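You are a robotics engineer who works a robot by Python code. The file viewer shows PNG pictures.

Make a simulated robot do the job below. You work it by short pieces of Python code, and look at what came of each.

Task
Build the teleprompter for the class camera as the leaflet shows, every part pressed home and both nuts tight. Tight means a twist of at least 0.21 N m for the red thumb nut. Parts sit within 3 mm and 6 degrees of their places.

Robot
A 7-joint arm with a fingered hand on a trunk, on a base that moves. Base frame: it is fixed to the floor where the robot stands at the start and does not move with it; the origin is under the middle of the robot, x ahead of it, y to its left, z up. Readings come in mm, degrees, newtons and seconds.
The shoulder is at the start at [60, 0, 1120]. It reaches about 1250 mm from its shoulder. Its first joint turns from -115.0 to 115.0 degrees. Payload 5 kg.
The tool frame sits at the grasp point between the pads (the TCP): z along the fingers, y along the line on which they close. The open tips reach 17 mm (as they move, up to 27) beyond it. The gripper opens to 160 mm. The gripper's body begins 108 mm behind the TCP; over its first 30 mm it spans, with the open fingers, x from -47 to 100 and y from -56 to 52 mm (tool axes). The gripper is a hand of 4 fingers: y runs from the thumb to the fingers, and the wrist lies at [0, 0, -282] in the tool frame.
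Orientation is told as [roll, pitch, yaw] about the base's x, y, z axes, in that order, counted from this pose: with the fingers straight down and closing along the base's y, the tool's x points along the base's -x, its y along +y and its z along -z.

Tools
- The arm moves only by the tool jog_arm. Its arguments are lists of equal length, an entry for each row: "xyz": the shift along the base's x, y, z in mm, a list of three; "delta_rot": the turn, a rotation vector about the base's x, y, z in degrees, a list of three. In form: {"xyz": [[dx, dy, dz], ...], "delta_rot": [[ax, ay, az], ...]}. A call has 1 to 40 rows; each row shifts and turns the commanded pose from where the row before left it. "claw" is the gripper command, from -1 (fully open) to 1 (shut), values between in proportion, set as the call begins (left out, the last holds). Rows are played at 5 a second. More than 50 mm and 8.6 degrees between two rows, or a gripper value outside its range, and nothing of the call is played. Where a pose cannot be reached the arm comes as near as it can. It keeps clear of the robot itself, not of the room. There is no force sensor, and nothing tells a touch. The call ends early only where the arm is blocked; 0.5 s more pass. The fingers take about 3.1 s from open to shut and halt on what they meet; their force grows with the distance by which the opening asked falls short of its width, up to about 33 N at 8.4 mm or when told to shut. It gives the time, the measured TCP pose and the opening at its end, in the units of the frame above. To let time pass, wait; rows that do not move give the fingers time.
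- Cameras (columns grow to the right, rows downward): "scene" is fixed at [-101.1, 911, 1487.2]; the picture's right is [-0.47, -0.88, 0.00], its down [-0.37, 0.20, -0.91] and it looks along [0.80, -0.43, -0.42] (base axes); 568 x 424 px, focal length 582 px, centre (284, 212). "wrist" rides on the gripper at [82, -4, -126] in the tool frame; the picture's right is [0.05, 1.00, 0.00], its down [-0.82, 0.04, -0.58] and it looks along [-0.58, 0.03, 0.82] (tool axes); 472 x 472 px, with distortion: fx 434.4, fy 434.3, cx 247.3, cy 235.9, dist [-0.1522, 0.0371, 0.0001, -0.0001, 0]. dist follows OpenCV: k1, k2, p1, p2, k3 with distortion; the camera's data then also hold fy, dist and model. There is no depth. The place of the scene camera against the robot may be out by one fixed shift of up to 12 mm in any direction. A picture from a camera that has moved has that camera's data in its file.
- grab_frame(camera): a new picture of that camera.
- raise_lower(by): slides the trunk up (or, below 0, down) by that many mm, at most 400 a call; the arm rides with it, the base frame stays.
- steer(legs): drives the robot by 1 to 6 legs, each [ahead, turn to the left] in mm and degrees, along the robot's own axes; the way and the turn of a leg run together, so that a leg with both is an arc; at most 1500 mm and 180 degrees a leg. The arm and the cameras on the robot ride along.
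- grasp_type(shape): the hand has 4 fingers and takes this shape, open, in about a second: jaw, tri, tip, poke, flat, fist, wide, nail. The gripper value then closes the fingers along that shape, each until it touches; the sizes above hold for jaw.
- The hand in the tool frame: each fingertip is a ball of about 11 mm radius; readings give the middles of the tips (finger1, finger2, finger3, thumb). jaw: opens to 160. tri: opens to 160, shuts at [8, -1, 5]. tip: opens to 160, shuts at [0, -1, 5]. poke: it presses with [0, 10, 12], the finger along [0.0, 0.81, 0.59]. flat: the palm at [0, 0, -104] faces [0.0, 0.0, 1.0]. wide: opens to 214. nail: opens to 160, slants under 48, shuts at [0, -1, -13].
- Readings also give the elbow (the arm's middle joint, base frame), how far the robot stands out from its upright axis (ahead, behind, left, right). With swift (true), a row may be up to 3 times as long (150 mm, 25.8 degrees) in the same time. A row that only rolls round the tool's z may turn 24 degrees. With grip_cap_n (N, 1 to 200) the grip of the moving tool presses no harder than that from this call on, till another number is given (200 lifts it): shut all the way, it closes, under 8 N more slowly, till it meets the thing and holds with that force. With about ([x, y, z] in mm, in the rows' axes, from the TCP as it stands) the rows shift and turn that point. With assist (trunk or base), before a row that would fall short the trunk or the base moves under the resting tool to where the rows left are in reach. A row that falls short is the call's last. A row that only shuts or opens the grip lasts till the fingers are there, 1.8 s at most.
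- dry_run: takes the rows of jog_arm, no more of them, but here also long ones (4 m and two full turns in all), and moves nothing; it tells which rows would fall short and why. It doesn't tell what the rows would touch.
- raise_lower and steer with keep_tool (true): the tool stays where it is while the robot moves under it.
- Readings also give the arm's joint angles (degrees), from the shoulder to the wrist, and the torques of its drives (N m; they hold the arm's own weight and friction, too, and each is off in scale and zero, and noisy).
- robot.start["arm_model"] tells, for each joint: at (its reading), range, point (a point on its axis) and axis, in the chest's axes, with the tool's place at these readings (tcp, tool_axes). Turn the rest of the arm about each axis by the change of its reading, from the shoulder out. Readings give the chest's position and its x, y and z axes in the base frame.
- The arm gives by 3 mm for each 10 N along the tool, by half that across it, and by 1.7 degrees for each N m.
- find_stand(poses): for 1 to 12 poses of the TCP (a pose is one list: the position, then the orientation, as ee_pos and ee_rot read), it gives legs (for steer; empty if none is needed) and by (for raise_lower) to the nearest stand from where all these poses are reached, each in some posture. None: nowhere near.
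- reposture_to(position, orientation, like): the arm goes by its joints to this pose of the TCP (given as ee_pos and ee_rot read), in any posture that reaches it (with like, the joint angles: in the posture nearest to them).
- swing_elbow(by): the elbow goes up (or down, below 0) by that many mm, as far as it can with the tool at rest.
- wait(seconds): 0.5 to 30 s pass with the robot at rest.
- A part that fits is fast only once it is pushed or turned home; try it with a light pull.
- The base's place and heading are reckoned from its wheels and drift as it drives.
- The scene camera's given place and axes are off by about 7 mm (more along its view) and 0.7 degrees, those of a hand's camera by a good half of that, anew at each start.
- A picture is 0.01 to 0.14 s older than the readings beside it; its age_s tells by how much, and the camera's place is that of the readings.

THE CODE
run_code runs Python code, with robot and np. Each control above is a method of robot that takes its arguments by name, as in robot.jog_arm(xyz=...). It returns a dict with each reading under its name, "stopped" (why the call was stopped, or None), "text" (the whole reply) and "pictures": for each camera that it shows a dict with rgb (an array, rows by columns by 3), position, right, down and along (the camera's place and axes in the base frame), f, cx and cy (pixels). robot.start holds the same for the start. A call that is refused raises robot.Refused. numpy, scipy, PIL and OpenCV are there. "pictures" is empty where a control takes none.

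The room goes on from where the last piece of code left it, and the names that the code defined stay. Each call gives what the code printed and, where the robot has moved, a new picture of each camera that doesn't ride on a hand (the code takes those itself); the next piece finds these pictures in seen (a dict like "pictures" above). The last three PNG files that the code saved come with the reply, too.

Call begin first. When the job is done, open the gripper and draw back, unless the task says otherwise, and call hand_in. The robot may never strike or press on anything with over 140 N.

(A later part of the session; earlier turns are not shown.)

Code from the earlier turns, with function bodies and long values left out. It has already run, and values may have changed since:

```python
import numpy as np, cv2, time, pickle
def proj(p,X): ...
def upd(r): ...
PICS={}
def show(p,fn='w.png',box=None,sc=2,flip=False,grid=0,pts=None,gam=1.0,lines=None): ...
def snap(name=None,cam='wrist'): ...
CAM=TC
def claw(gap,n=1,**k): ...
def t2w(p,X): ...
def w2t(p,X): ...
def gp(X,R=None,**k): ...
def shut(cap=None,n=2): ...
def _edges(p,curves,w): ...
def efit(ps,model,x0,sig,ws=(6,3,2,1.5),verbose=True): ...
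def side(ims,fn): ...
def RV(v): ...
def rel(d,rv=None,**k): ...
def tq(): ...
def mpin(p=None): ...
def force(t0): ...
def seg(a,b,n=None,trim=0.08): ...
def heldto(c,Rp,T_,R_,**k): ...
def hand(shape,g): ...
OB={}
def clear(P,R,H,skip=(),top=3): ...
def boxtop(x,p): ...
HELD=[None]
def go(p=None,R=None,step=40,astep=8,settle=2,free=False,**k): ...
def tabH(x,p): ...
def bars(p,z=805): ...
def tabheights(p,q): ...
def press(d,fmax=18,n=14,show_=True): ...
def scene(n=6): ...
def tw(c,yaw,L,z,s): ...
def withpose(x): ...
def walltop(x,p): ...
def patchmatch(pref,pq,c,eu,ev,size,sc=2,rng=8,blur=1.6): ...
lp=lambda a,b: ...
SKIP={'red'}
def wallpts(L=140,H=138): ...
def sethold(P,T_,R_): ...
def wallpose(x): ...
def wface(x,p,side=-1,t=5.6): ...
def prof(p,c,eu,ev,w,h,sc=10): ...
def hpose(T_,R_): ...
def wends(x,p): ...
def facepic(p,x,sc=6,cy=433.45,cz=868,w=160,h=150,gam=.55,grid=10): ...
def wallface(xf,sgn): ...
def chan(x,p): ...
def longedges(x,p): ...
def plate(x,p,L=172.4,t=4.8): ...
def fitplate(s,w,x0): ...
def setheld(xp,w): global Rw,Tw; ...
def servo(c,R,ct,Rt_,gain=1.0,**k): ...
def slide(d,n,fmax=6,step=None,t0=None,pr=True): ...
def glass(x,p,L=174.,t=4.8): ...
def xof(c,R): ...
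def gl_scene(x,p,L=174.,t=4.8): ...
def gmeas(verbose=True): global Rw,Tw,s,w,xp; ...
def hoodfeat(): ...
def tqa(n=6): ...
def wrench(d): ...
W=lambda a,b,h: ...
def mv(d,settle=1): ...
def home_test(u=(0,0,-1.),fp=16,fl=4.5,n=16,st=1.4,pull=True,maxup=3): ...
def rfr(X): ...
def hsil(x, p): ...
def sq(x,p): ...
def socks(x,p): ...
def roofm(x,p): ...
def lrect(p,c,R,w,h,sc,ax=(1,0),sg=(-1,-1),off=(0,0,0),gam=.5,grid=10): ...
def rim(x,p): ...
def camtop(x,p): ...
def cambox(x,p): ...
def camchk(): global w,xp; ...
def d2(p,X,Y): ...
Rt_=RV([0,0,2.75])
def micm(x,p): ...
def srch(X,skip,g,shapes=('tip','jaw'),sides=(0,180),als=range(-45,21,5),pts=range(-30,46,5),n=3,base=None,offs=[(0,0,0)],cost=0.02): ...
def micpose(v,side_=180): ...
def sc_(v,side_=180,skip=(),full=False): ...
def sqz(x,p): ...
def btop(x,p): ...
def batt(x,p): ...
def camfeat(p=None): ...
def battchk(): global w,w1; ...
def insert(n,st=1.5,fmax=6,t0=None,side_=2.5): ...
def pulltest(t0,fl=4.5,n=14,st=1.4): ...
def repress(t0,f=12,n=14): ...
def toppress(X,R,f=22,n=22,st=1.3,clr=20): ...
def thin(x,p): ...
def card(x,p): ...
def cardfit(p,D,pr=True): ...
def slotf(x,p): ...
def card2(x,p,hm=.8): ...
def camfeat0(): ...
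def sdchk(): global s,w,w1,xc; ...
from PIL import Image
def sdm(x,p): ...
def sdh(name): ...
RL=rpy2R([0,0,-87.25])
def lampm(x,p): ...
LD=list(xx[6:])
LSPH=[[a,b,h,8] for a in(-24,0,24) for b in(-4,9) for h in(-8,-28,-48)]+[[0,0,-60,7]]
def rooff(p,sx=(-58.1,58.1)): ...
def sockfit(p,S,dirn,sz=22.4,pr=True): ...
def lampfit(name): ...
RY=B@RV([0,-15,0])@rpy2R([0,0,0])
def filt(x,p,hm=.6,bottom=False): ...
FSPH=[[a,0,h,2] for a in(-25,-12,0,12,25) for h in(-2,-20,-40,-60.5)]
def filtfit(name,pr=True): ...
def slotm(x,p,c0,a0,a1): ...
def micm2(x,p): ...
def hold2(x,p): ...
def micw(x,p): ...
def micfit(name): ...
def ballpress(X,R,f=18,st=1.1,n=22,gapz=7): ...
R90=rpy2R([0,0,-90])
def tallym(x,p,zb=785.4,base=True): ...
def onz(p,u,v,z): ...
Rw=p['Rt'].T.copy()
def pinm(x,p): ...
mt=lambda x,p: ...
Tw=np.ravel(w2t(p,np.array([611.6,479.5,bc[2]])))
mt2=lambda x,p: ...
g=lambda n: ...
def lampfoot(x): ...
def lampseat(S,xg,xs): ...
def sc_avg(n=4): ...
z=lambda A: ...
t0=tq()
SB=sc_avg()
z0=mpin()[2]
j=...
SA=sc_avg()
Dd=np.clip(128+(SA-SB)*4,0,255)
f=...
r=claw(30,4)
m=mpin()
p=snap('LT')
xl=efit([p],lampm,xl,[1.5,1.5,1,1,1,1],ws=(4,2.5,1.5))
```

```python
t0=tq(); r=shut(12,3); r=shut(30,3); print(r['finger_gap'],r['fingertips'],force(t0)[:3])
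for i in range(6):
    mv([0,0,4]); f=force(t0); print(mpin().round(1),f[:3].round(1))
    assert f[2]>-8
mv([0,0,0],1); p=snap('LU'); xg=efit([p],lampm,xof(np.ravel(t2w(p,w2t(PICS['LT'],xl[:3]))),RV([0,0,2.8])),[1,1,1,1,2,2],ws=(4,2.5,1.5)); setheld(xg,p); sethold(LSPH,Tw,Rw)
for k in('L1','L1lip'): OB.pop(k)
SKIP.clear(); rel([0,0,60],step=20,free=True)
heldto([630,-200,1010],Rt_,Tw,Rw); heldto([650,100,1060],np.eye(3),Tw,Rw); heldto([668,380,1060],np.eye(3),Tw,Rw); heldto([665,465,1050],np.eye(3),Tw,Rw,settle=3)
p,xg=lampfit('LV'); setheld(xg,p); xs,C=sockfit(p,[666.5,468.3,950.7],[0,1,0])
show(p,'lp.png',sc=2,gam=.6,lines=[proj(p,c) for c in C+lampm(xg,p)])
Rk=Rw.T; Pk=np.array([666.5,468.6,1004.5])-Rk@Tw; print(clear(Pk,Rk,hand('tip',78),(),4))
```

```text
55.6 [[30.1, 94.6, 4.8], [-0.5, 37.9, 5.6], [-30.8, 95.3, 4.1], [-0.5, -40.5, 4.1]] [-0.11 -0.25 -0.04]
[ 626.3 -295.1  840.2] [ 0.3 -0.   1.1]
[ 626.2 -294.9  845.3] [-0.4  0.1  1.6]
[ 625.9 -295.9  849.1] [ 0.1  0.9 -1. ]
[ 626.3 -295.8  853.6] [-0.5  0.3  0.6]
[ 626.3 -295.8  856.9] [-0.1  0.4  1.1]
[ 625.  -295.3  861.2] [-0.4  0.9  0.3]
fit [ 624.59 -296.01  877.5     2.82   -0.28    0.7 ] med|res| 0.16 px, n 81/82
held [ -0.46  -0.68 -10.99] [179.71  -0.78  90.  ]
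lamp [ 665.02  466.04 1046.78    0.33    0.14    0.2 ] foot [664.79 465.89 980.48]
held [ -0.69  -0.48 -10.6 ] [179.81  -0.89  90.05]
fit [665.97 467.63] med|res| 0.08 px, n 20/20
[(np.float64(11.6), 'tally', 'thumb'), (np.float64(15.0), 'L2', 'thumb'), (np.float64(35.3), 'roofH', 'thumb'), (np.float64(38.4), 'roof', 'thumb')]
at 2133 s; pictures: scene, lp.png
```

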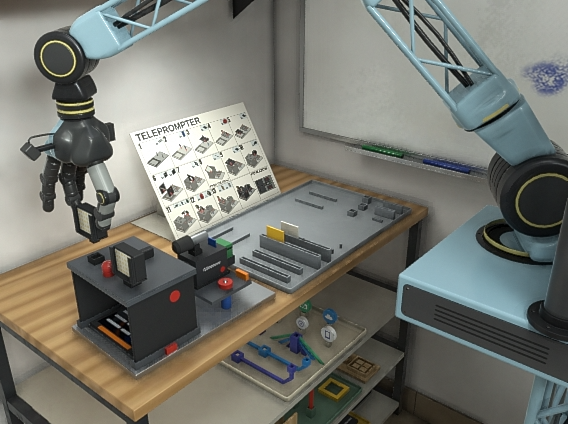

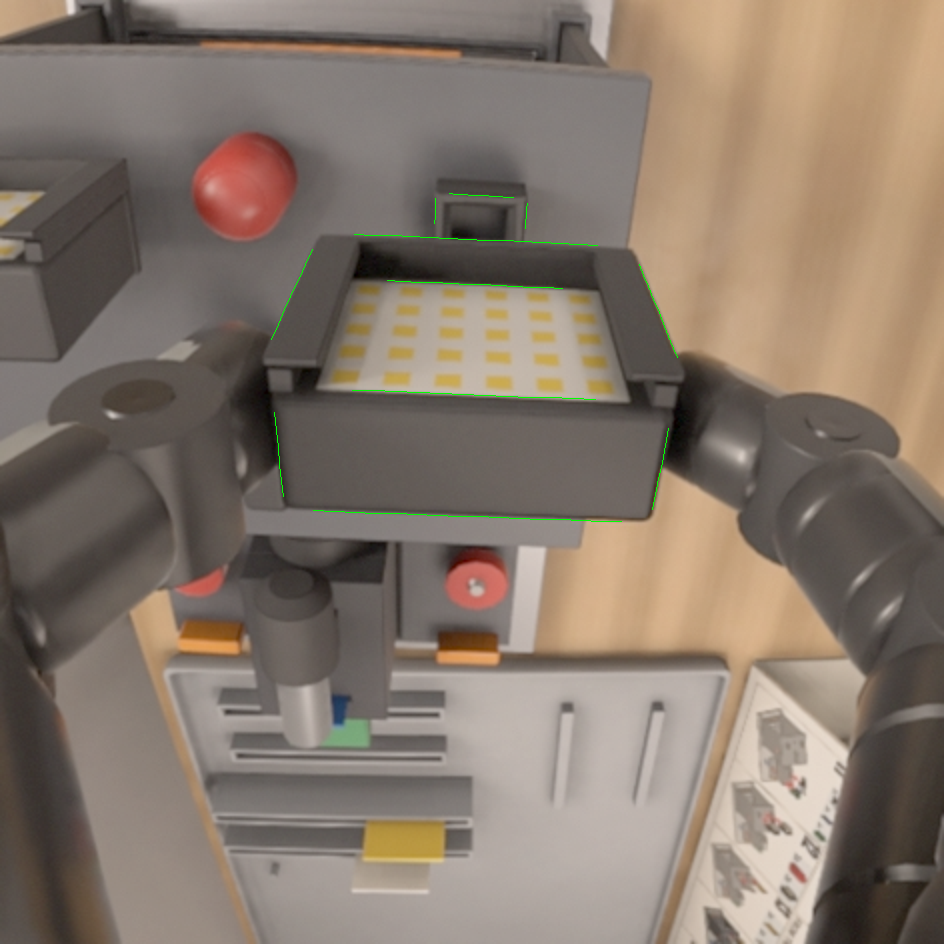

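```python
f=lampfoot(xg); rel([xs[0]-f[0],xs[1]-f[1],967-f[2]],rv=[0,0,-xg[3]],free=True,step=8)
p,xg=lampfit('LW'); xs,C=sockfit(p,[xs[0],xs[1],950.7],[0,1,0]); f=lampfoot(xg)
rel([xs[0]-f[0],xs[1]-f[1]+.3,955.5-f[2]],free=True,step=6)
t0=insert(15,st=1.4,fmax=5)
z=hpose(Tw,Rw)[0][2]; assert z<1007.5
for i in range(10):
    mv([0,0,-1.3]); f=force(t0); print('press',hpose(Tw,Rw)[0].round(1),f[:3].round(1))
    if f[2]>22: break
mv([0,0,0],3)
for j in range(18):
    mv([0,0,1.2]); f=force(t0)
    if f[2]<7: break
print(f[:3])
r=claw(74,5); print(r['finger_gap'],r['fingertips'],force(t0)[:3]); HELD[0]=None
assert r['fingertips'][1][1]>45 and r['fingertips'][3][1]<-46
rel([0,0,50],free=True,step=12); mv([0,0,0],1)
OB['L1']=(np.array([666.5,471.3,976.5]),np.array([31.5,14.3,28.]),np.eye(3))
p=snap('LX'); xl1=efit([p],lampm,[666.5,468.5,1004.6,0,0,0],[1.5,1.5,1.5,1,1,1],ws=(4,2.5,1.5))
show(p,'lq.png',box=(130,30,370,230),sc=4,gam=.6,lines=[proj(p,c) for c in lampm(xl1,p)])
```

```text
lamp [ 667.26  467.78 1034.     -0.15    0.15    0.12] foot [667.11 467.65 967.7 ]
fit [666.47 467.31] med|res| 0.09 px, n 16/20
[ 666.3  469.  1021.2] [-0.3  0.2  1.3]
[ 665.8  468.6 1018.7] [ 0.  -0.6  1.9]
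[ 666.4  469.1 1016.5] [-0.2 -0.4  0.8]
[ 667.8  469.2 1016.3] [-0.2 -0.2  1.2]
[ 666.   468.7 1014.8] [ 0.2 -0.2  0.5]
[ 666.8  469.  1014.2] [-0.7 -0.2  1.1]
[ 665.9  468.  1012.4] [ 0.4 -0.1  1.2]
[ 666.7  469.5 1009.3] [ 0.2 -0.3  0.8]
[ 665.4  469.3 1009.2] [ 0.4 -0.1  2.3]
[ 664.7  468.8 1006.2] [-0.1 -0.1  0.6]
[ 664.8  469.  1005.8] [-0.5 -0.7  0.8]
[ 665.6  469.7 1004.5] [-1.8  0.3  3.1]
[ 665.4  469.6 1004.3] [1.  1.5 6.4]
press [ 665.7  469.6 1004.2] [-1.2  0.9  9.1]
press [ 665.6  469.7 1004.1] [-1.   0.  11.6]
press [ 665.7  469.6 1004. ] [-1.7  1.  14.6]
press [ 666.1  469.4 1004.7] [-0.5 -0.8 15.9]
press [ 666.1  469.2 1004.5] [ 0.5  2.5 20.5]
press [ 666.1  469.3 1004.3] [-1.3 -1.  24. ]
[-2.04 -0.21  6.78]
73.9 [[29.9, 124.1, -15.4], [0.7, 48.2, 6.0], [-30.4, 125.6, -16.2], [0.2, -50.5, 2.4]] [ 0.32 -0.25  2.17]
fit [ 667.11  468.34 1005.9    -0.03    0.11    0.14] med|res| 0.31 px, n 82/82
at 2153 s; pictures: scene, lq.png
```

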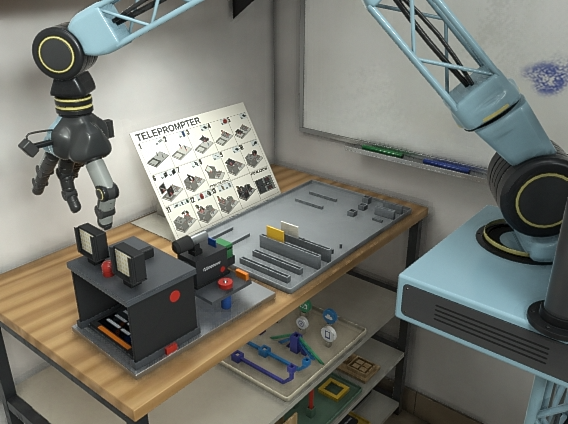

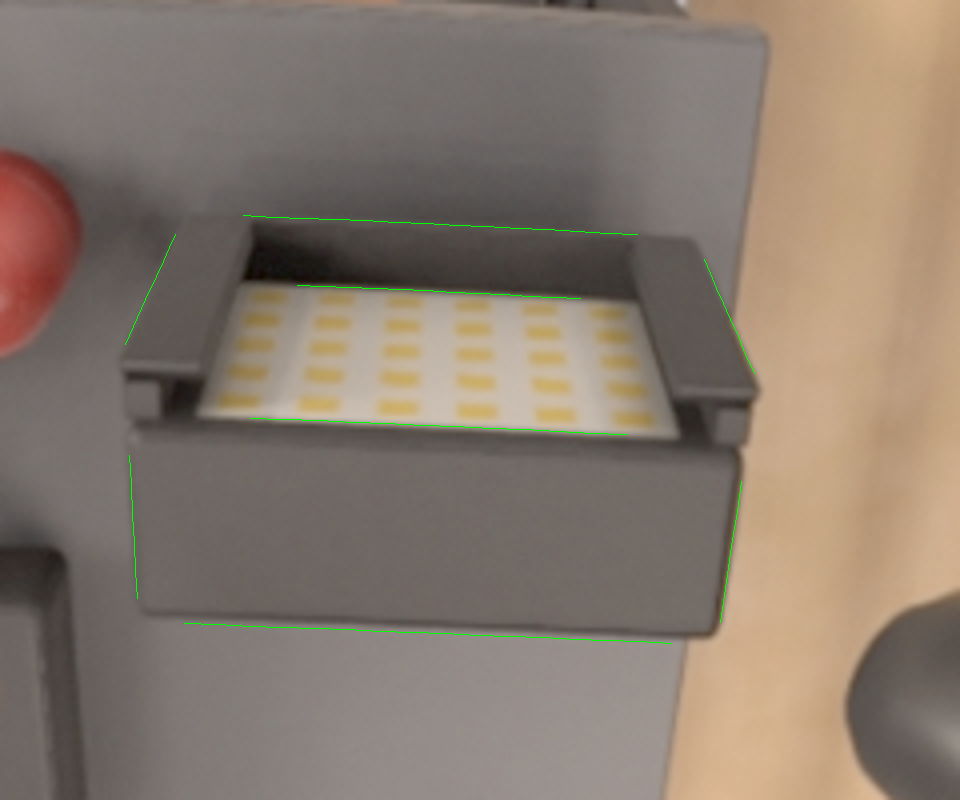

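```python
Rv=RV([22,0,0])@R90
cam=np.array([666.5,481.5,1178.]); go(cam+[0,-2,0]-Rv@CAM,Rv,settle=3); p=snap('FA'); print(p['position'],mpin())
xa=efit([p],boxtop,[666.5,468.5,1004.6,60.7,22,0],[1.5,1.5,.01,1,1,1],ws=(3,2,1.5))
a=lrect(p,np.array([xa[0],xa[1],1004.6]),np.eye(3),76,40,14,ax=(0,1),sg=(1,-1),grid=2,gam=.6,off=(0,4,0))
q=PICS['LT']; c,Rc=wallpose(xl)
b=lrect(q,c,Rc,76,40,14,ax=(0,1),sg=(1,-1),grid=2,gam=.6,off=(0,4,0))
Image.fromarray(np.vstack([a,b])).save('fa.png')
```

```text
[ 666.52  481.93 1176.2 ] [ 668.36  458.21 1028.22]
fit [ 666.49  468.9  1004.6    61.82   21.86    0.08] med|res| 0.05 px, n 48/48
at 2155 s; pictures: scene, fa.png
```

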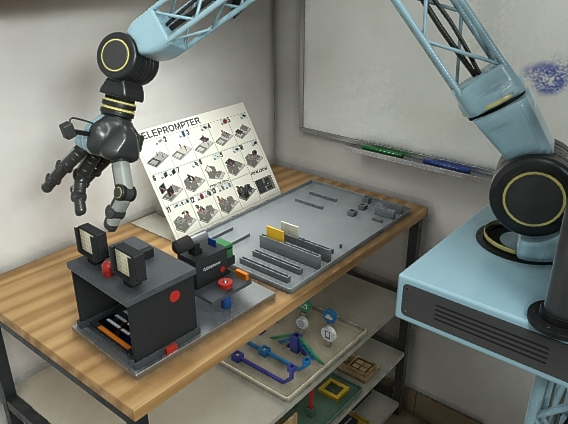

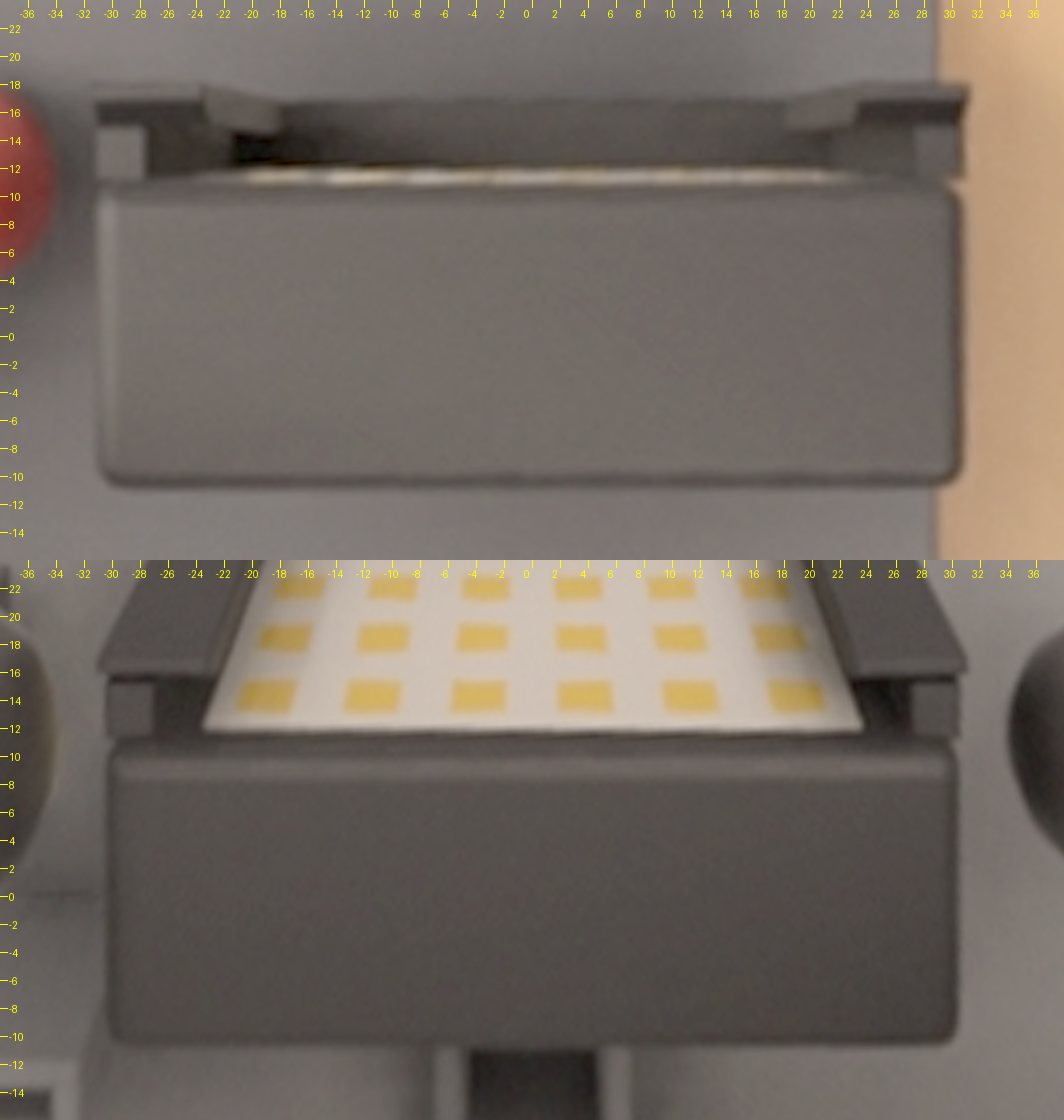

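```python
gp([660,400,1070],R90); gp([645,150,1000],RY); claw(66,3); gp([638,15,895],RY,settle=3)
def fpick(name,guess):
    p=snap(name); best=None
    for dy in(-3,-1.5,0,1.5,3):
        x=efit([p],lambda x,p:filt(x,p,.42),np.r_[np.array(guess)+[0,dy,0],2.75,-dy*1.2,0],[1.5,1.,.15,1,1,.3],ws=(2,1.5,1.2),verbose=False)
        C=filt(x,p,.42); E=_edges(p,C,2); r=np.abs(((proj(p,np.concatenate(C))-E[0])*E[1]).sum(1)); s=np.sum(np.where(E[2]>0,np.minimum(r,1),1))
        if best is None or s<best[0]: best=(s,x)
    print('score %.1f'%best[0],best[1]); return p,best[1]
p,xf=fpick('YI',[639.3,8,848.6])
SKIP.add('fy'); m=mpin(); rel(np.array([xf[0]+.7,xf[1],858])-m,step=12); m=mpin(); rel(np.array([xf[0]+.7,xf[1],842.5])-m,step=6); print(mpin())
p2,xf2=fpick('YJ',xf[:3])
show(p,'yi.png',box=(140,60,340,220),sc=4,gam=.6,lines=[proj(p,C) for C in filt(xf,p,.42)])
show(p2,'yj.png',box=(120,120,360,300),sc=4,gam=.6,lines=[proj(p2,C) for C in filt(xf2,p2,.42)])
```

```text
score 7.4 [638.8    8.15 848.76   2.61  -1.72  -0.02]
[640.05   9.05 841.85]
score 11.4 [639.46   7.98 848.29   2.51  -0.92  -0.02]
at 2163 s; pictures: scene, yi.png, yj.png
```

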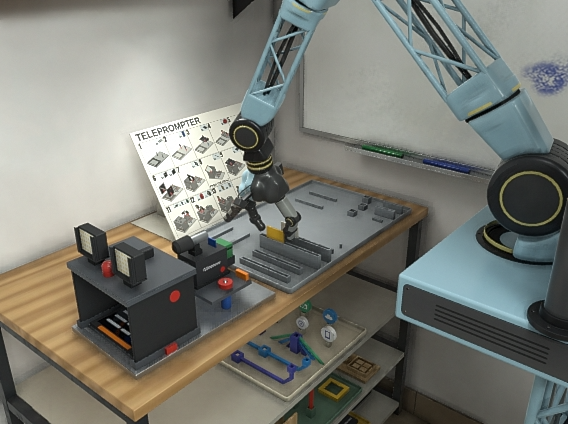

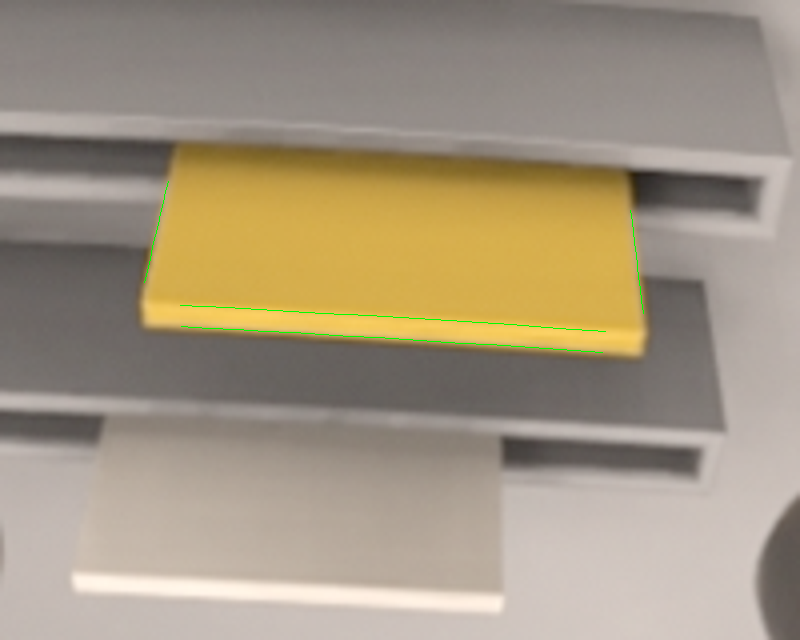

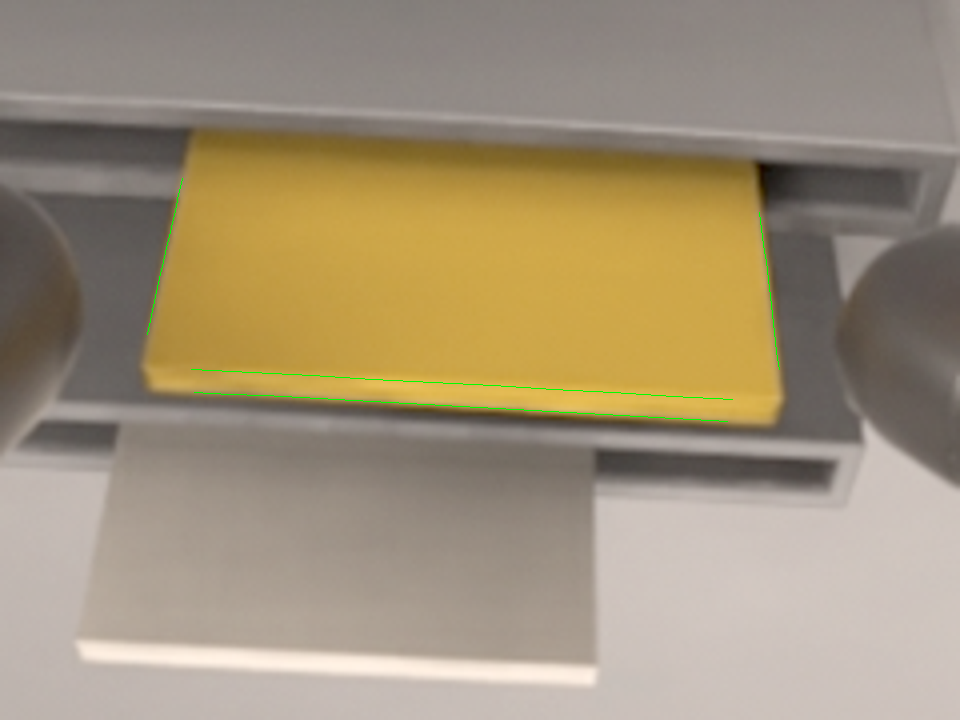

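```python
rel([0,-.8,0],free=True); t0=tq(); r=shut(7,4); r=shut(16,3); print(r['finger_gap'],r['fingertips'],force(t0)[:3])
p=snap('YK'); xg=efit([p],lambda x,p:filt(x,p,.42),xf2,[1,1,.5,1.5,1,1],ws=(3,2,1.2)); setheld(xg,p)
for i in range(7):
    mv([0,0,6]); f=force(t0); assert f[2]>-6
OB.pop('fy'); SKIP.clear(); rel([0,0,20],free=True); mv([0,0,0],1)
p,xg=filtfit('YL'); setheld(xg,p); sethold(FSPH,Tw,Rw)
show(p,'yl.png',box=(120,60,360,260),sc=4,gam=.6,lines=[proj(p,C) for C in filt(xg,p,.95,True)])
I3=np.eye(3)
heldto([650,100,1060],I3,Tw,Rw); heldto([668,380,1110],I3,Tw,Rw); heldto([665,474,1095],I3,Tw,Rw,settle=3)
p,xg=filtfit('YM'); setheld(xg,p)
show(p,'ym.png',sc=2,gam=.6,lines=[proj(p,C) for C in filt(xg,p,.95,True)+lampm([666.5,468.6,1004.6,0,0,0],p)])
```

```text
48.5 [[30.1, 94.9, 4.9], [0.1, 34.0, 6.3], [-29.9, 94.8, 4.8], [0.1, -37.0, 4.0]] [ 0.44 -0.29  1.12]
fit [638.23   7.47 847.58   3.3   -1.     0.81] med|res| 0.16 px, n 33/46
held [-1.44 -1.21  0.41] [-166.07   -0.65   89.76]
score 24.0 [638.13   5.57 907.34   2.88   2.     0.64] bottom [637.32   7.71 844.88]
held [-2.71 -1.29  2.2 ] [-163.07   -0.55   90.14]
score 14.7 [ 665.32  477.72 1096.4     0.01   -1.46    0.15] bottom [ 665.16  476.13 1033.92]
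held [-2.72 -1.19 -1.65] [-164.38   -0.67   90.37]
at 2178 s; pictures: scene, yl.png, ym.png
```

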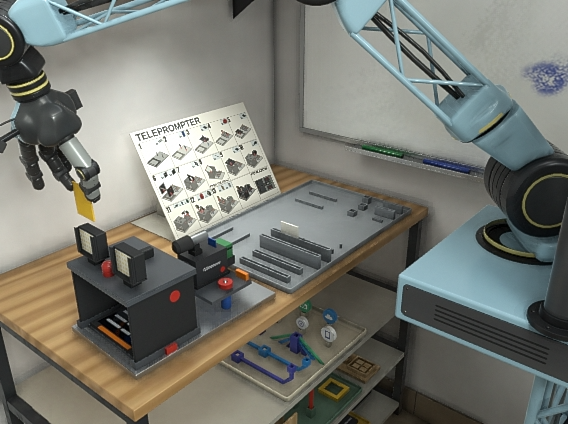

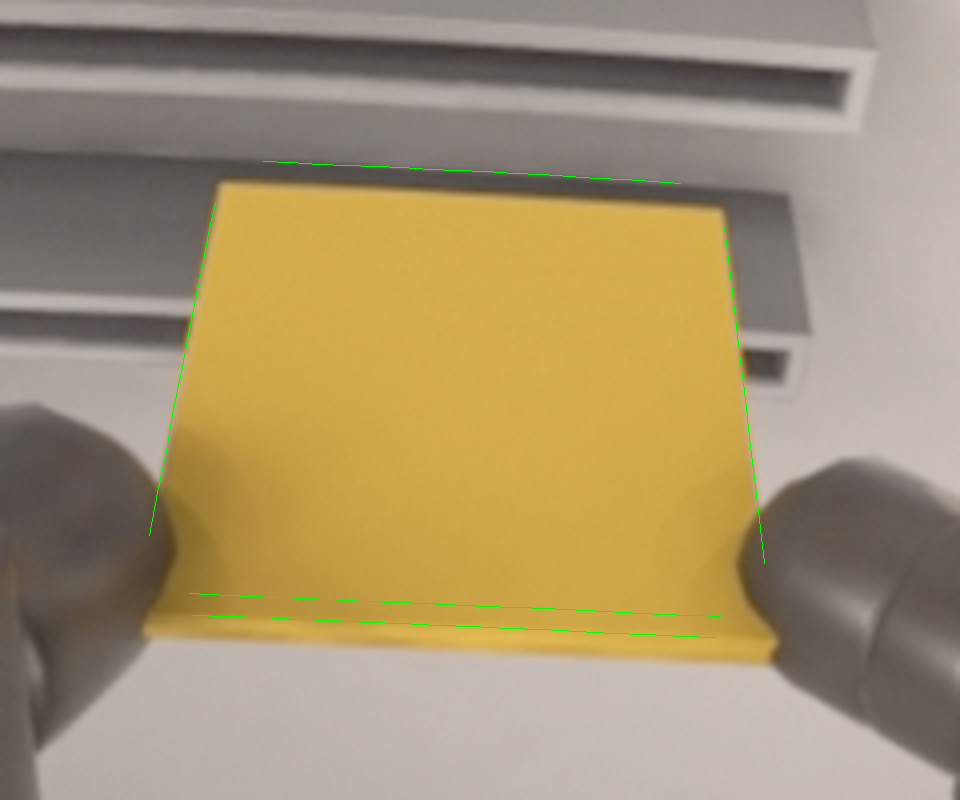

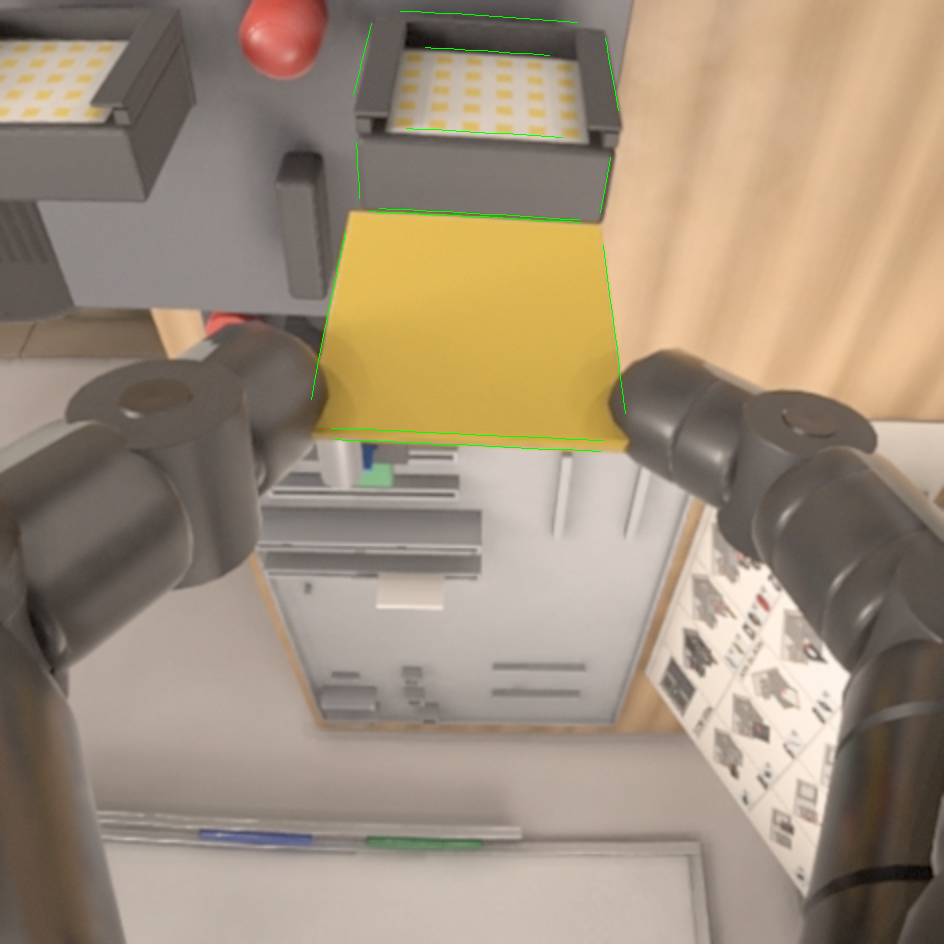

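```python
def lampv(x,p):
    C=lampm(np.r_[x[:3],0,0,0],p); return [C[3],C[4],C[6],C[7]]
def lampfit2(p,guess):
    x=efit([p],lampv,guess,[1.,1.,.7],ws=(2.5,1.5,1.2),verbose=False); print('lamp',x); return x
def fbottom(x):
    c,R=wallpose(x); return c+R@[0,0,-62.5],c,R
lx=lampfit2(p,[666.5,468.6,1004.8])
b,c,Rc=fbottom(xg)
servo(c,Rc,np.array([lx[0],lx[1]+13.1,lx[2]+62.5+16]),I3,step=8)
p,xg=filtfit('YN'); setheld(xg,p); lx=lampfit2(p,lx); b,c,Rc=fbottom(xg)
servo(c,Rc,np.array([lx[0],lx[1]+13.1,lx[2]+62.5+6]),I3,step=5)
p,xg=filtfit('YO'); lx=lampfit2(p,lx); b,c,Rc=fbottom(xg); print('err',b-lx-[0,13.1,0])
show(p,'yn.png',box=(150,50,330,150),sc=6,gam=.6,lines=[proj(p,C) for C in filt(xg,p,.95,True)+lampv(lx,p)])
```

```text
lamp [ 667.1   467.88 1005.17]
score 13.0 [ 667.1   480.9  1083.78    0.12    0.11    0.19] bottom [ 666.9   481.02 1021.28]
held [-2.74 -1.14 -1.7 ] [-164.37   -0.72   90.32]
lamp [ 666.25  467.45 1005.19]
score 15.7 [ 666.75  481.07 1073.65   -0.04    0.28    0.24] bottom [ 666.48  481.37 1011.15]
lamp [ 666.51  468.53 1004.94]
err [-0.03 -0.26  6.21]
at 2180 s; pictures: scene, yn.png
```

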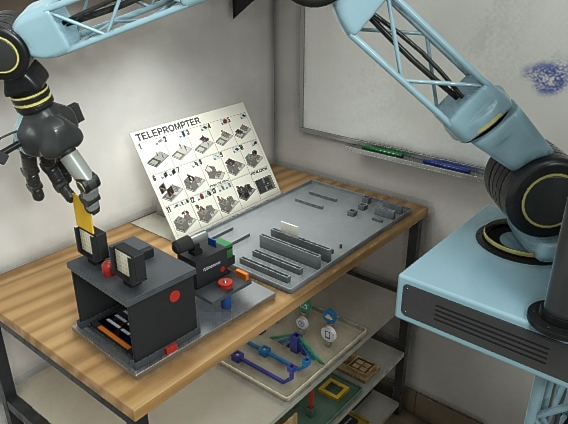

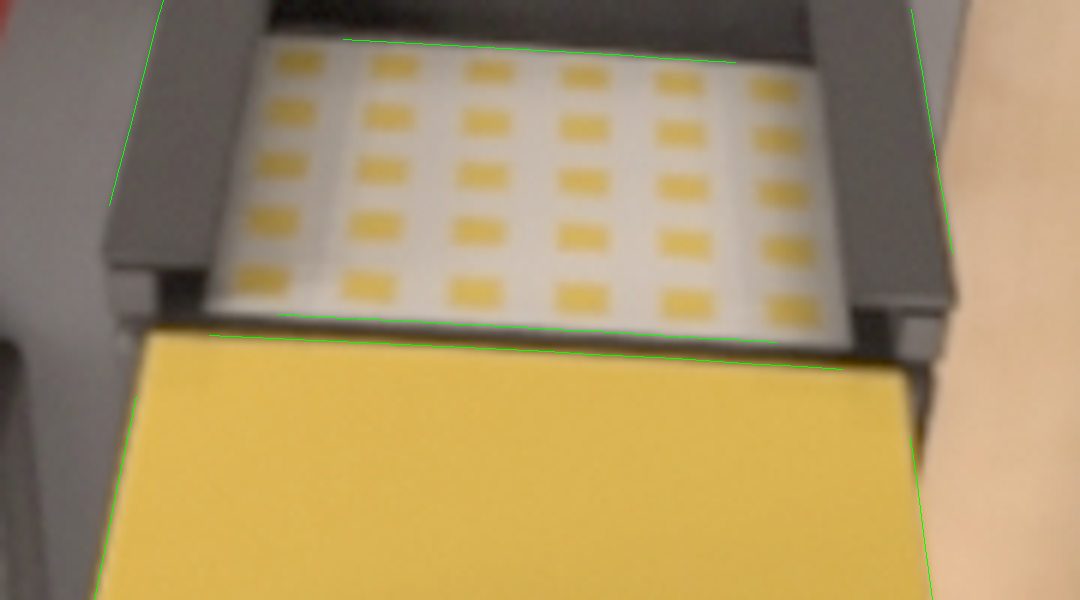

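```python
t0=tq()
def fdown(n,st,zstop,fmax=2.8):
    for i in range(n):
        mv([0,0,-st]); f=force(t0); h=hpose(Tw,Rw)[0]; print(h.round(1),'bottom %.1f'%(h[2]-62.5),f[:3].round(1))
        if f[2]>fmax: return False
        if h[2]<zstop: return True
        if abs(f[0])>2 or abs(f[1])>2: mv([np.clip(f[0]*.17,-.6,.6),np.clip(f[1]*.17,-.6,.6),0])
    return True
ok=fdown(12,1.3,1060)
p=snap('YP'); show(p,'yo.png',box=(150,50,330,150),sc=6,gam=.6); print(ok)
```

```text
[ 665.4  480.5 1072.5] bottom 1010.0 [ 0.3 -0.3 -0.9]
[ 666.3  482.9 1070.9] bottom 1008.4 [-0.2  0.2 -0.3]
[ 665.4  480.5 1071.4] bottom 1008.9 [ 0.2 -0.3 -0.1]
[ 665.3  481.7 1069.1] bottom 1006.6 [-0.1  0.2  2. ]
[ 665.1  482.  1068.6] bottom 1006.1 [0.1 0.6 6. ]
False
at 2184 s; pictures: scene, yo.png
```

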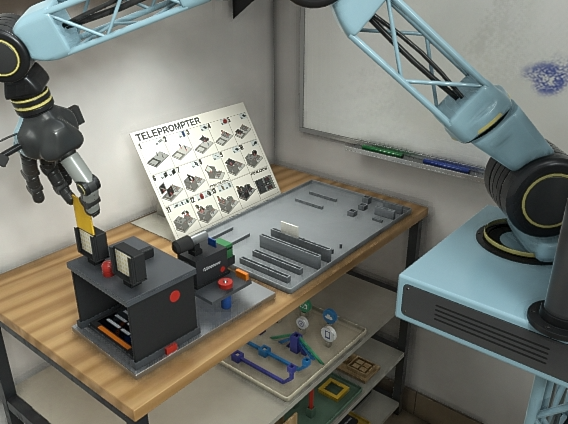

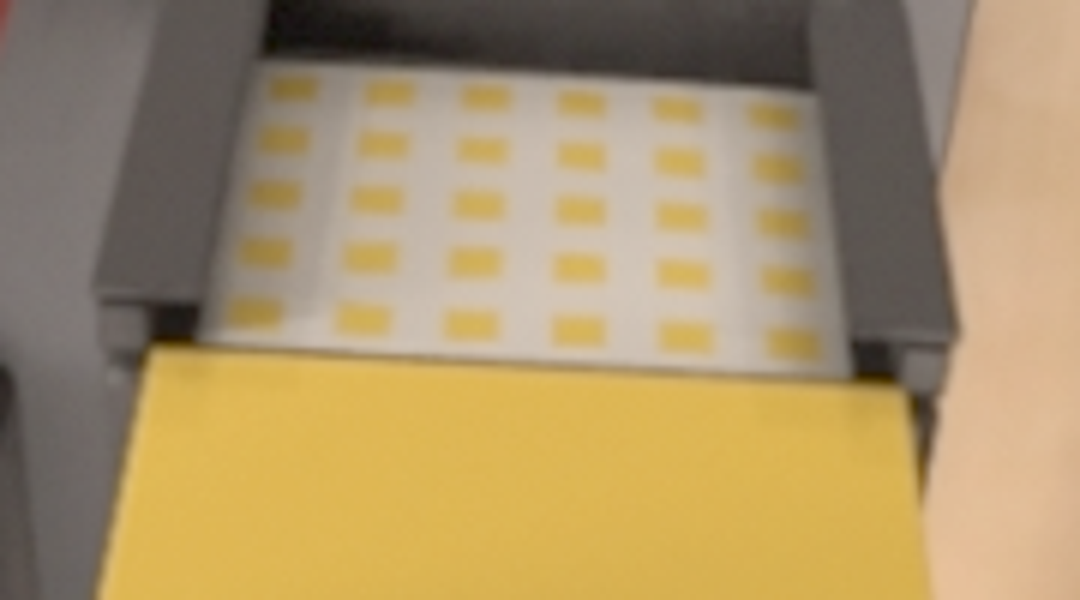

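```python
def fedge(p,lx,dz):
    """lower front edge and corners of the held filter, taken at dz over the lamp top; relative to the lamp"""
    x0=xof(np.ravel(t2w(p,Tw)),p['Rt']@Rw); best=None
    def m(x,p):
        c=np.array([x[0],x[1],lx[2]+dz]); R=RV([0,0,x[2]]); W=lambda a,h:c+R@np.array([a*x[3]/2,0,h])
        return [seg(W(-1,0),W(1,0),16),seg(W(-1,1),W(-1,14),6),seg(W(1,1),W(1,14),6)]
    im=p['rgb'].astype(float); 
    for dy in np.arange(9,18,1.):
        x=efit([p],m,[lx[0],lx[1]+dy,0,54],[1,1,1,.5],ws=(2,1.5),verbose=False); C=m(x,p)
        a=proj(p,C[0]+[0,1.0,0]).round().astype(int); b=proj(p,C[0]-[0,1.0,0]).round().astype(int)
        s=np.linalg.norm(np.mean(im[a[:,1],a[:,0]]-im[b[:,1],b[:,0]],0)*[0,0,0]+np.mean((im[b[:,1],b[:,0]]@[1,0,-1])-(im[a[:,1],a[:,0]]@[1,0,-1])))
        if best is None or s>best[0]: best=(s,x)
    x=best[1]; print('edge rel',(x[:2]-lx[:2]).round(2),x[2:].round(2)); return x,m(x,p)
def lampv2(x,p):
    c=np.array(x[:3]); W=lambda a,b,h:c+np.array([a,b,h]); zt,zb,zo,lx_,ly=LD
    return [seg(W(-20,11.5,zb),W(20,11.5,zb),12),seg(W(lx_,ly,-3),W(lx_,ly,-49),10),seg(W(-lx_,ly,-3),W(-lx_,ly,-49),10)]
lx2=efit([p],lampv2,lx,[1.5,1.5,.01],ws=(3,1.5,1.2))
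xe,C=fedge(p,lx2,0)
Image.fromarray(lrect(p,np.array(lx2),I3,76,24,14,ax=(0,1),sg=(1,-1),grid=2,gam=.6,off=(0,12,0))).save('yp.png')
mv([0,0,3.5],2); print(force(t0)[:3]); p,xg=filtfit('YQ')
```

```text
fit [ 666.05  468.65 1004.94] med|res| 0.20 px, n 32/32
edge rel [ 0.34 11.41] [ 0.15 55.15]
[ 0.34 -0.34 -0.46]
score 18.7 [ 665.64  482.24 1069.99    0.04   -0.22    0.37] bottom [ 665.24  481.99 1007.49]
at 2184 s; pictures: scene, yp.png
```

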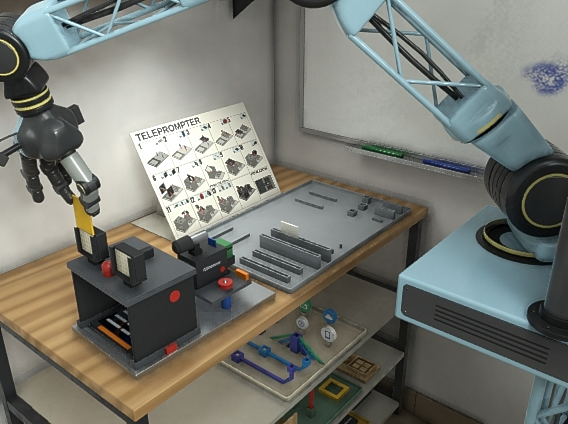

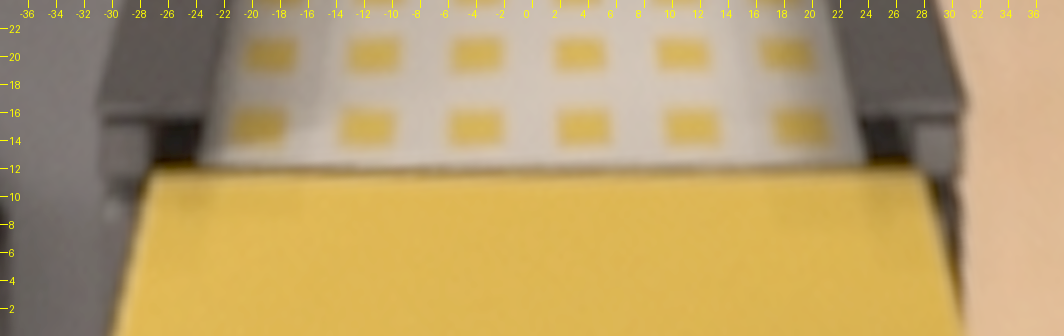

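```python
setheld(xg,p); mv([0,0,1.5]); rel([-.3,3.1,0],rv=None,free=True); t0=tq()
ok=fdown(12,1.2,1060)
p=snap('YR'); lx2=efit([p],lampv2,lx2,[1.5,1.5,.01],ws=(3,1.5,1.2))
Image.fromarray(lrect(p,np.array(lx2),I3,76,34,14,ax=(0,1),sg=(1,-1),grid=2,gam=.6,off=(0,14,0))).save('yq.png'); print(ok)
```

```text
held [-2.55 -0.94 -2.16] [-164.72   -0.92   90.35]
[ 665.6  485.4 1071.6] bottom 1009.1 [ 0.1 -0.3 -0.5]
[ 666.   486.1 1070.5] bottom 1008.0 [ 0.2  0.1 -0.3]
[ 666.1  485.8 1067.5] bottom 1005.0 [0.6 0.6 1.2]
[ 666.1  485.4 1067. ] bottom 1004.5 [0.3 0.2 0.2]
[ 665.5  484.3 1065.7] bottom 1003.2 [0.3 0.2 0.9]
[ 665.7  484.5 1065.5] bottom 1003.0 [0.6 0.5 0.5]
[ 666.7  484.7 1064.2] bottom 1001.7 [-0.  -0.1  0.7]
[ 665.4  484.9 1063.2] bottom 1000.7 [ 0.1 -0.2  0.2]
[ 666.7  484.9 1061.2] bottom 998.7 [-0.2 -0.   0.9]
[ 666.1  484.9 1061.6] bottom 999.1 [-0.1  0.5  0.3]
[ 666.1  485.  1061.5] bottom 999.0 [-0.1 -0.4  0.6]
[ 667.3  483.6 1058.2] bottom 995.7 [-0.1  0.2  0.3]
fit [ 666.5   467.73 1004.94] med|res| 0.12 px, n 32/32
True
at 2192 s; pictures: scene, yq.png
```

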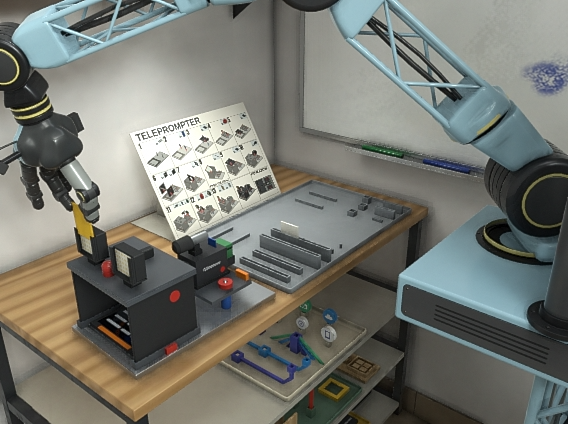

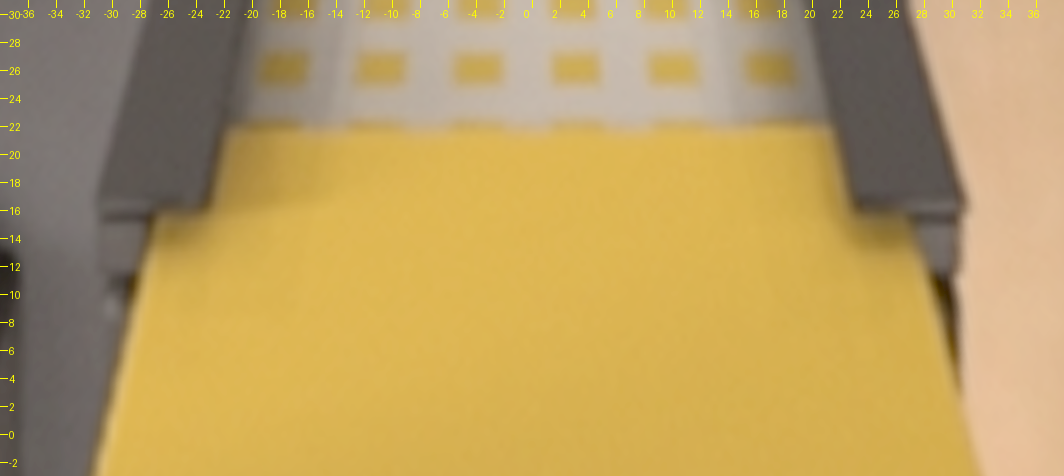

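```python
mv([0,-1,-1]); mv([0,-1,-1])
ok=fdown(16,2.4,1027.5,fmax=4)
p=snap('YS'); show(p,'yr.png',sc=2,gam=.6); print(ok)
```

```text
[ 665.9  482.3 1055.4] bottom 992.9 [ 0.5  0.3 -0.1]
[ 664.7  482.7 1051.3] bottom 988.8 [0.9 0.5 0.4]
[ 665.8  483.7 1048.3] bottom 985.8 [ 0.4 -0.2  0.7]
[ 665.5  481.6 1046.2] bottom 983.7 [0.2 0.6 0.9]
[ 665.4  481.9 1044.2] bottom 981.7 [0.5 0.7 0.4]
[ 666.6  483.5 1041.7] bottom 979.2 [0.8 1.  0.6]
[ 665.   483.  1039.5] bottom 977.0 [0.5 0.3 0.1]
[ 666.7  482.  1037.5] bottom 975.0 [0.9 0.2 1.6]
[ 666.4  482.7 1034.2] bottom 971.7 [ 0.2 -0.  -0.1]
[ 666.2  480.8 1032.1] bottom 969.6 [0.4 0.1 0.8]
[ 666.3  482.8 1030.3] bottom 967.8 [0.2 0.3 0.6]
[ 665.6  482.2 1026.8] bottom 964.3 [0.  0.  0.9]
True
at 2201 s; pictures: scene, yr.png
```

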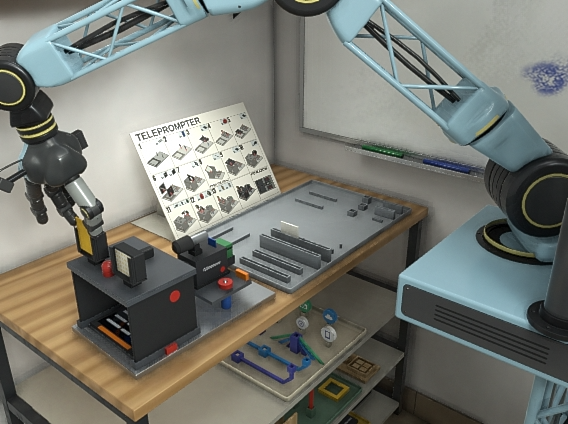

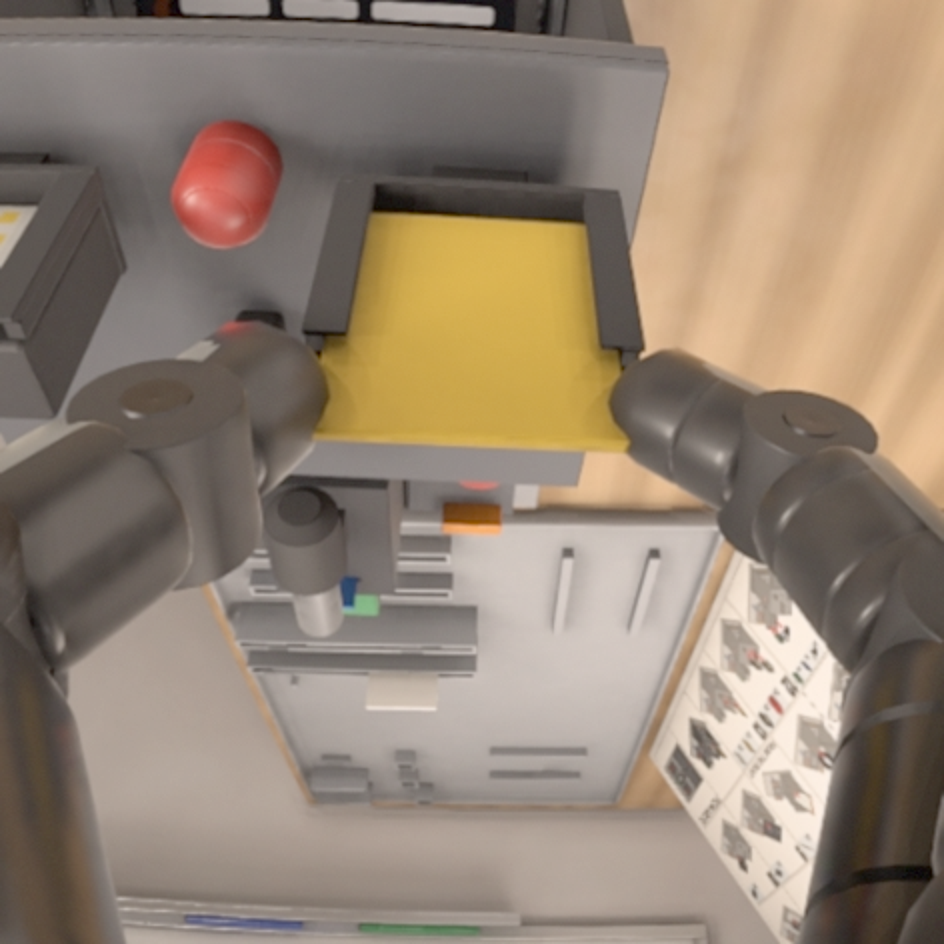

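```python
ok=fdown(6,1.2,1020,fmax=2.5); mv([0,0,1.5],1)
r=claw(66,4); print(r['finger_gap'],r['fingertips']); HELD[0]=None
assert r['fingertips'][1][1]>40 and r['fingertips'][3][1]<-41
rel([0,0,32],free=True,step=10); gp([666,480,1055],R90,settle=3)
def fseat(name,cx):
    p=snap(name); lx=efit([p],lambda x,p:lampm(np.r_[x[:3],0,0,0],p)[:3]+lampm(np.r_[x[:3],0,0,0],p)[6:],[cx,468.5,1004.8],[1.5,1.5,.01],ws=(3,1.5,1.2))
    best=None
    for z in np.arange(1008,1024,2.):
        m=lambda x,p:filt(np.r_[lx[0],lx[1]+13.1,x[0],0,0,0],p)[:2]
        x=efit([p],m,[z],[2],ws=(2,1.2),verbose=False); C=m(x,p); E=_edges(p,C,2); r=np.abs(((proj(p,np.concatenate(C))-E[0])*E[1]).sum(1)); s=np.sum(np.where(E[2]>0,np.minimum(r,1),1))
        if best is None or s<best[0]: best=(s,x,C)
    print('filter top',best[1],'score',best[0]); 
    show(p,'tmp.png',box=(150,50,340,210),sc=3.5,gam=.6,lines=[proj(p,C) for C in best[2]])
    return lx,best[1][0],np.array(Image.open('tmp.png'))
lx,zt,im1=fseat('YT',666.5); side([im1],'ys.png')
```

```text
[ 666.2  483.  1027.4] bottom 964.9 [0.6 0.3 0.4]
[ 666.2  482.8 1025.9] bottom 963.4 [0.  0.6 0.2]
[ 666.4  482.9 1024.8] bottom 962.3 [-0.6  0.3  0.9]
[ 665.9  482.5 1024.3] bottom 961.8 [1.2 1.1 3.2]
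66.1 [[30.2, 123.3, -13.9], [0.1, 43.2, 5.9], [-29.1, 124.5, -14.0], [0.0, -46.4, 4.1]]
fit [ 666.21  467.88 1004.8 ] med|res| 0.14 px, n 42/44
filter top [1020.82] score 7.03681500168207
at 2208 s; pictures: scene, tmp.png, ys.png
```

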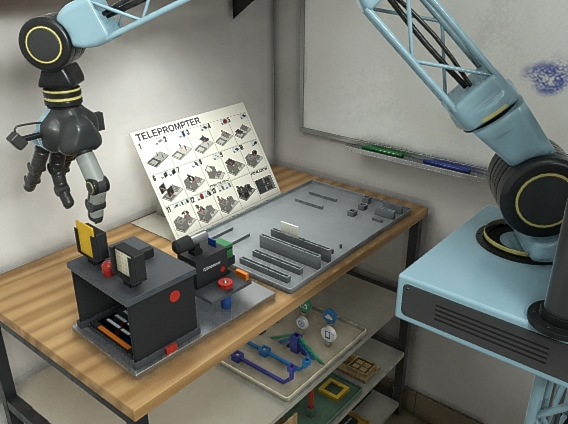

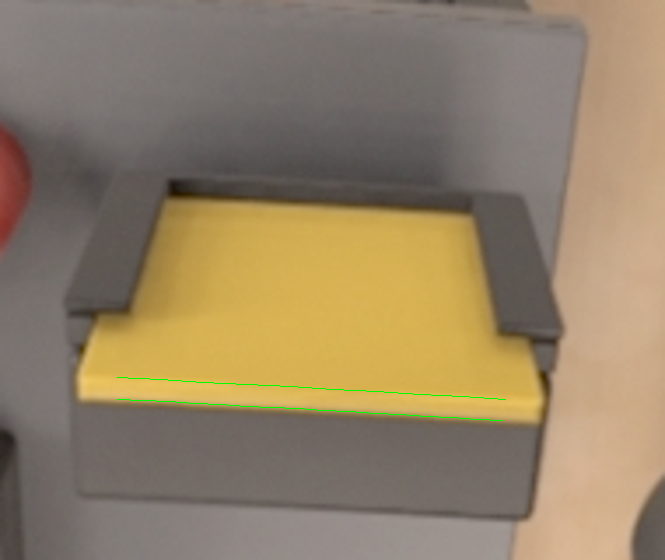

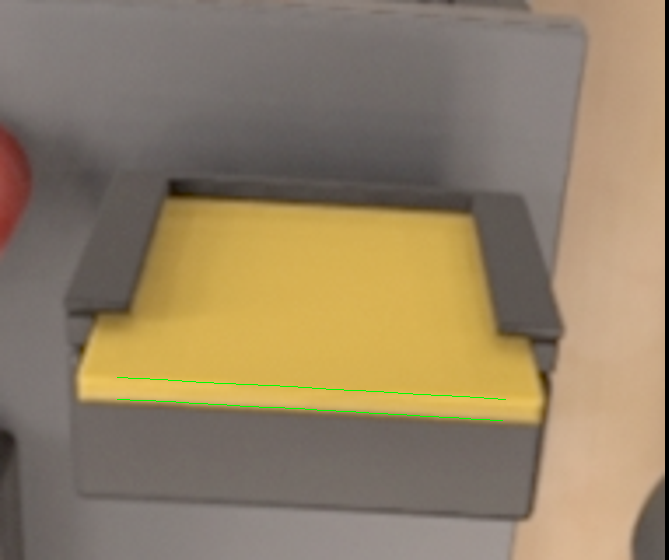

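```python
r=shut(30,3); print(r['fingertips'])
ballpress([lx[0]+4,lx[1]+13.3,1021],R90,f=16,st=1.1,n=26,gapz=4)
rel([0,0,10],free=True); claw(66,3); gp([666,480,1055],R90,settle=3)
lx,zt,im2=fseat('YU',666.5); side([im1,im2],'yt.png')
OB['fyL']=(np.array([666.5,481.6,1010]),np.array([27,1.5,11.]),np.eye(3))
```

```text
[[30.4, 99.9, 3.3], [-0.1, 5.5, 5.0], [-30.1, 100.0, 3.2], [-0.6, -10.7, 3.2]]
[(1024.4, 2.2), (1024.2, 3.9), (1024.7, 7.0), (1024.6, 9.2), (1024.5, 11.5), (1024.5, 12.9), (1024.4, 15.3), (1024.4, 18.5)] ball [ 670.3  482.6 1035.1] [-2.1  0.7 18.5]
fit [ 666.82  467.99 1004.8 ] med|res| 0.15 px, n 44/44
filter top [1020.86] score 6.366845628419424
at 2223 s; pictures: scene, tmp.png, yt.png
```

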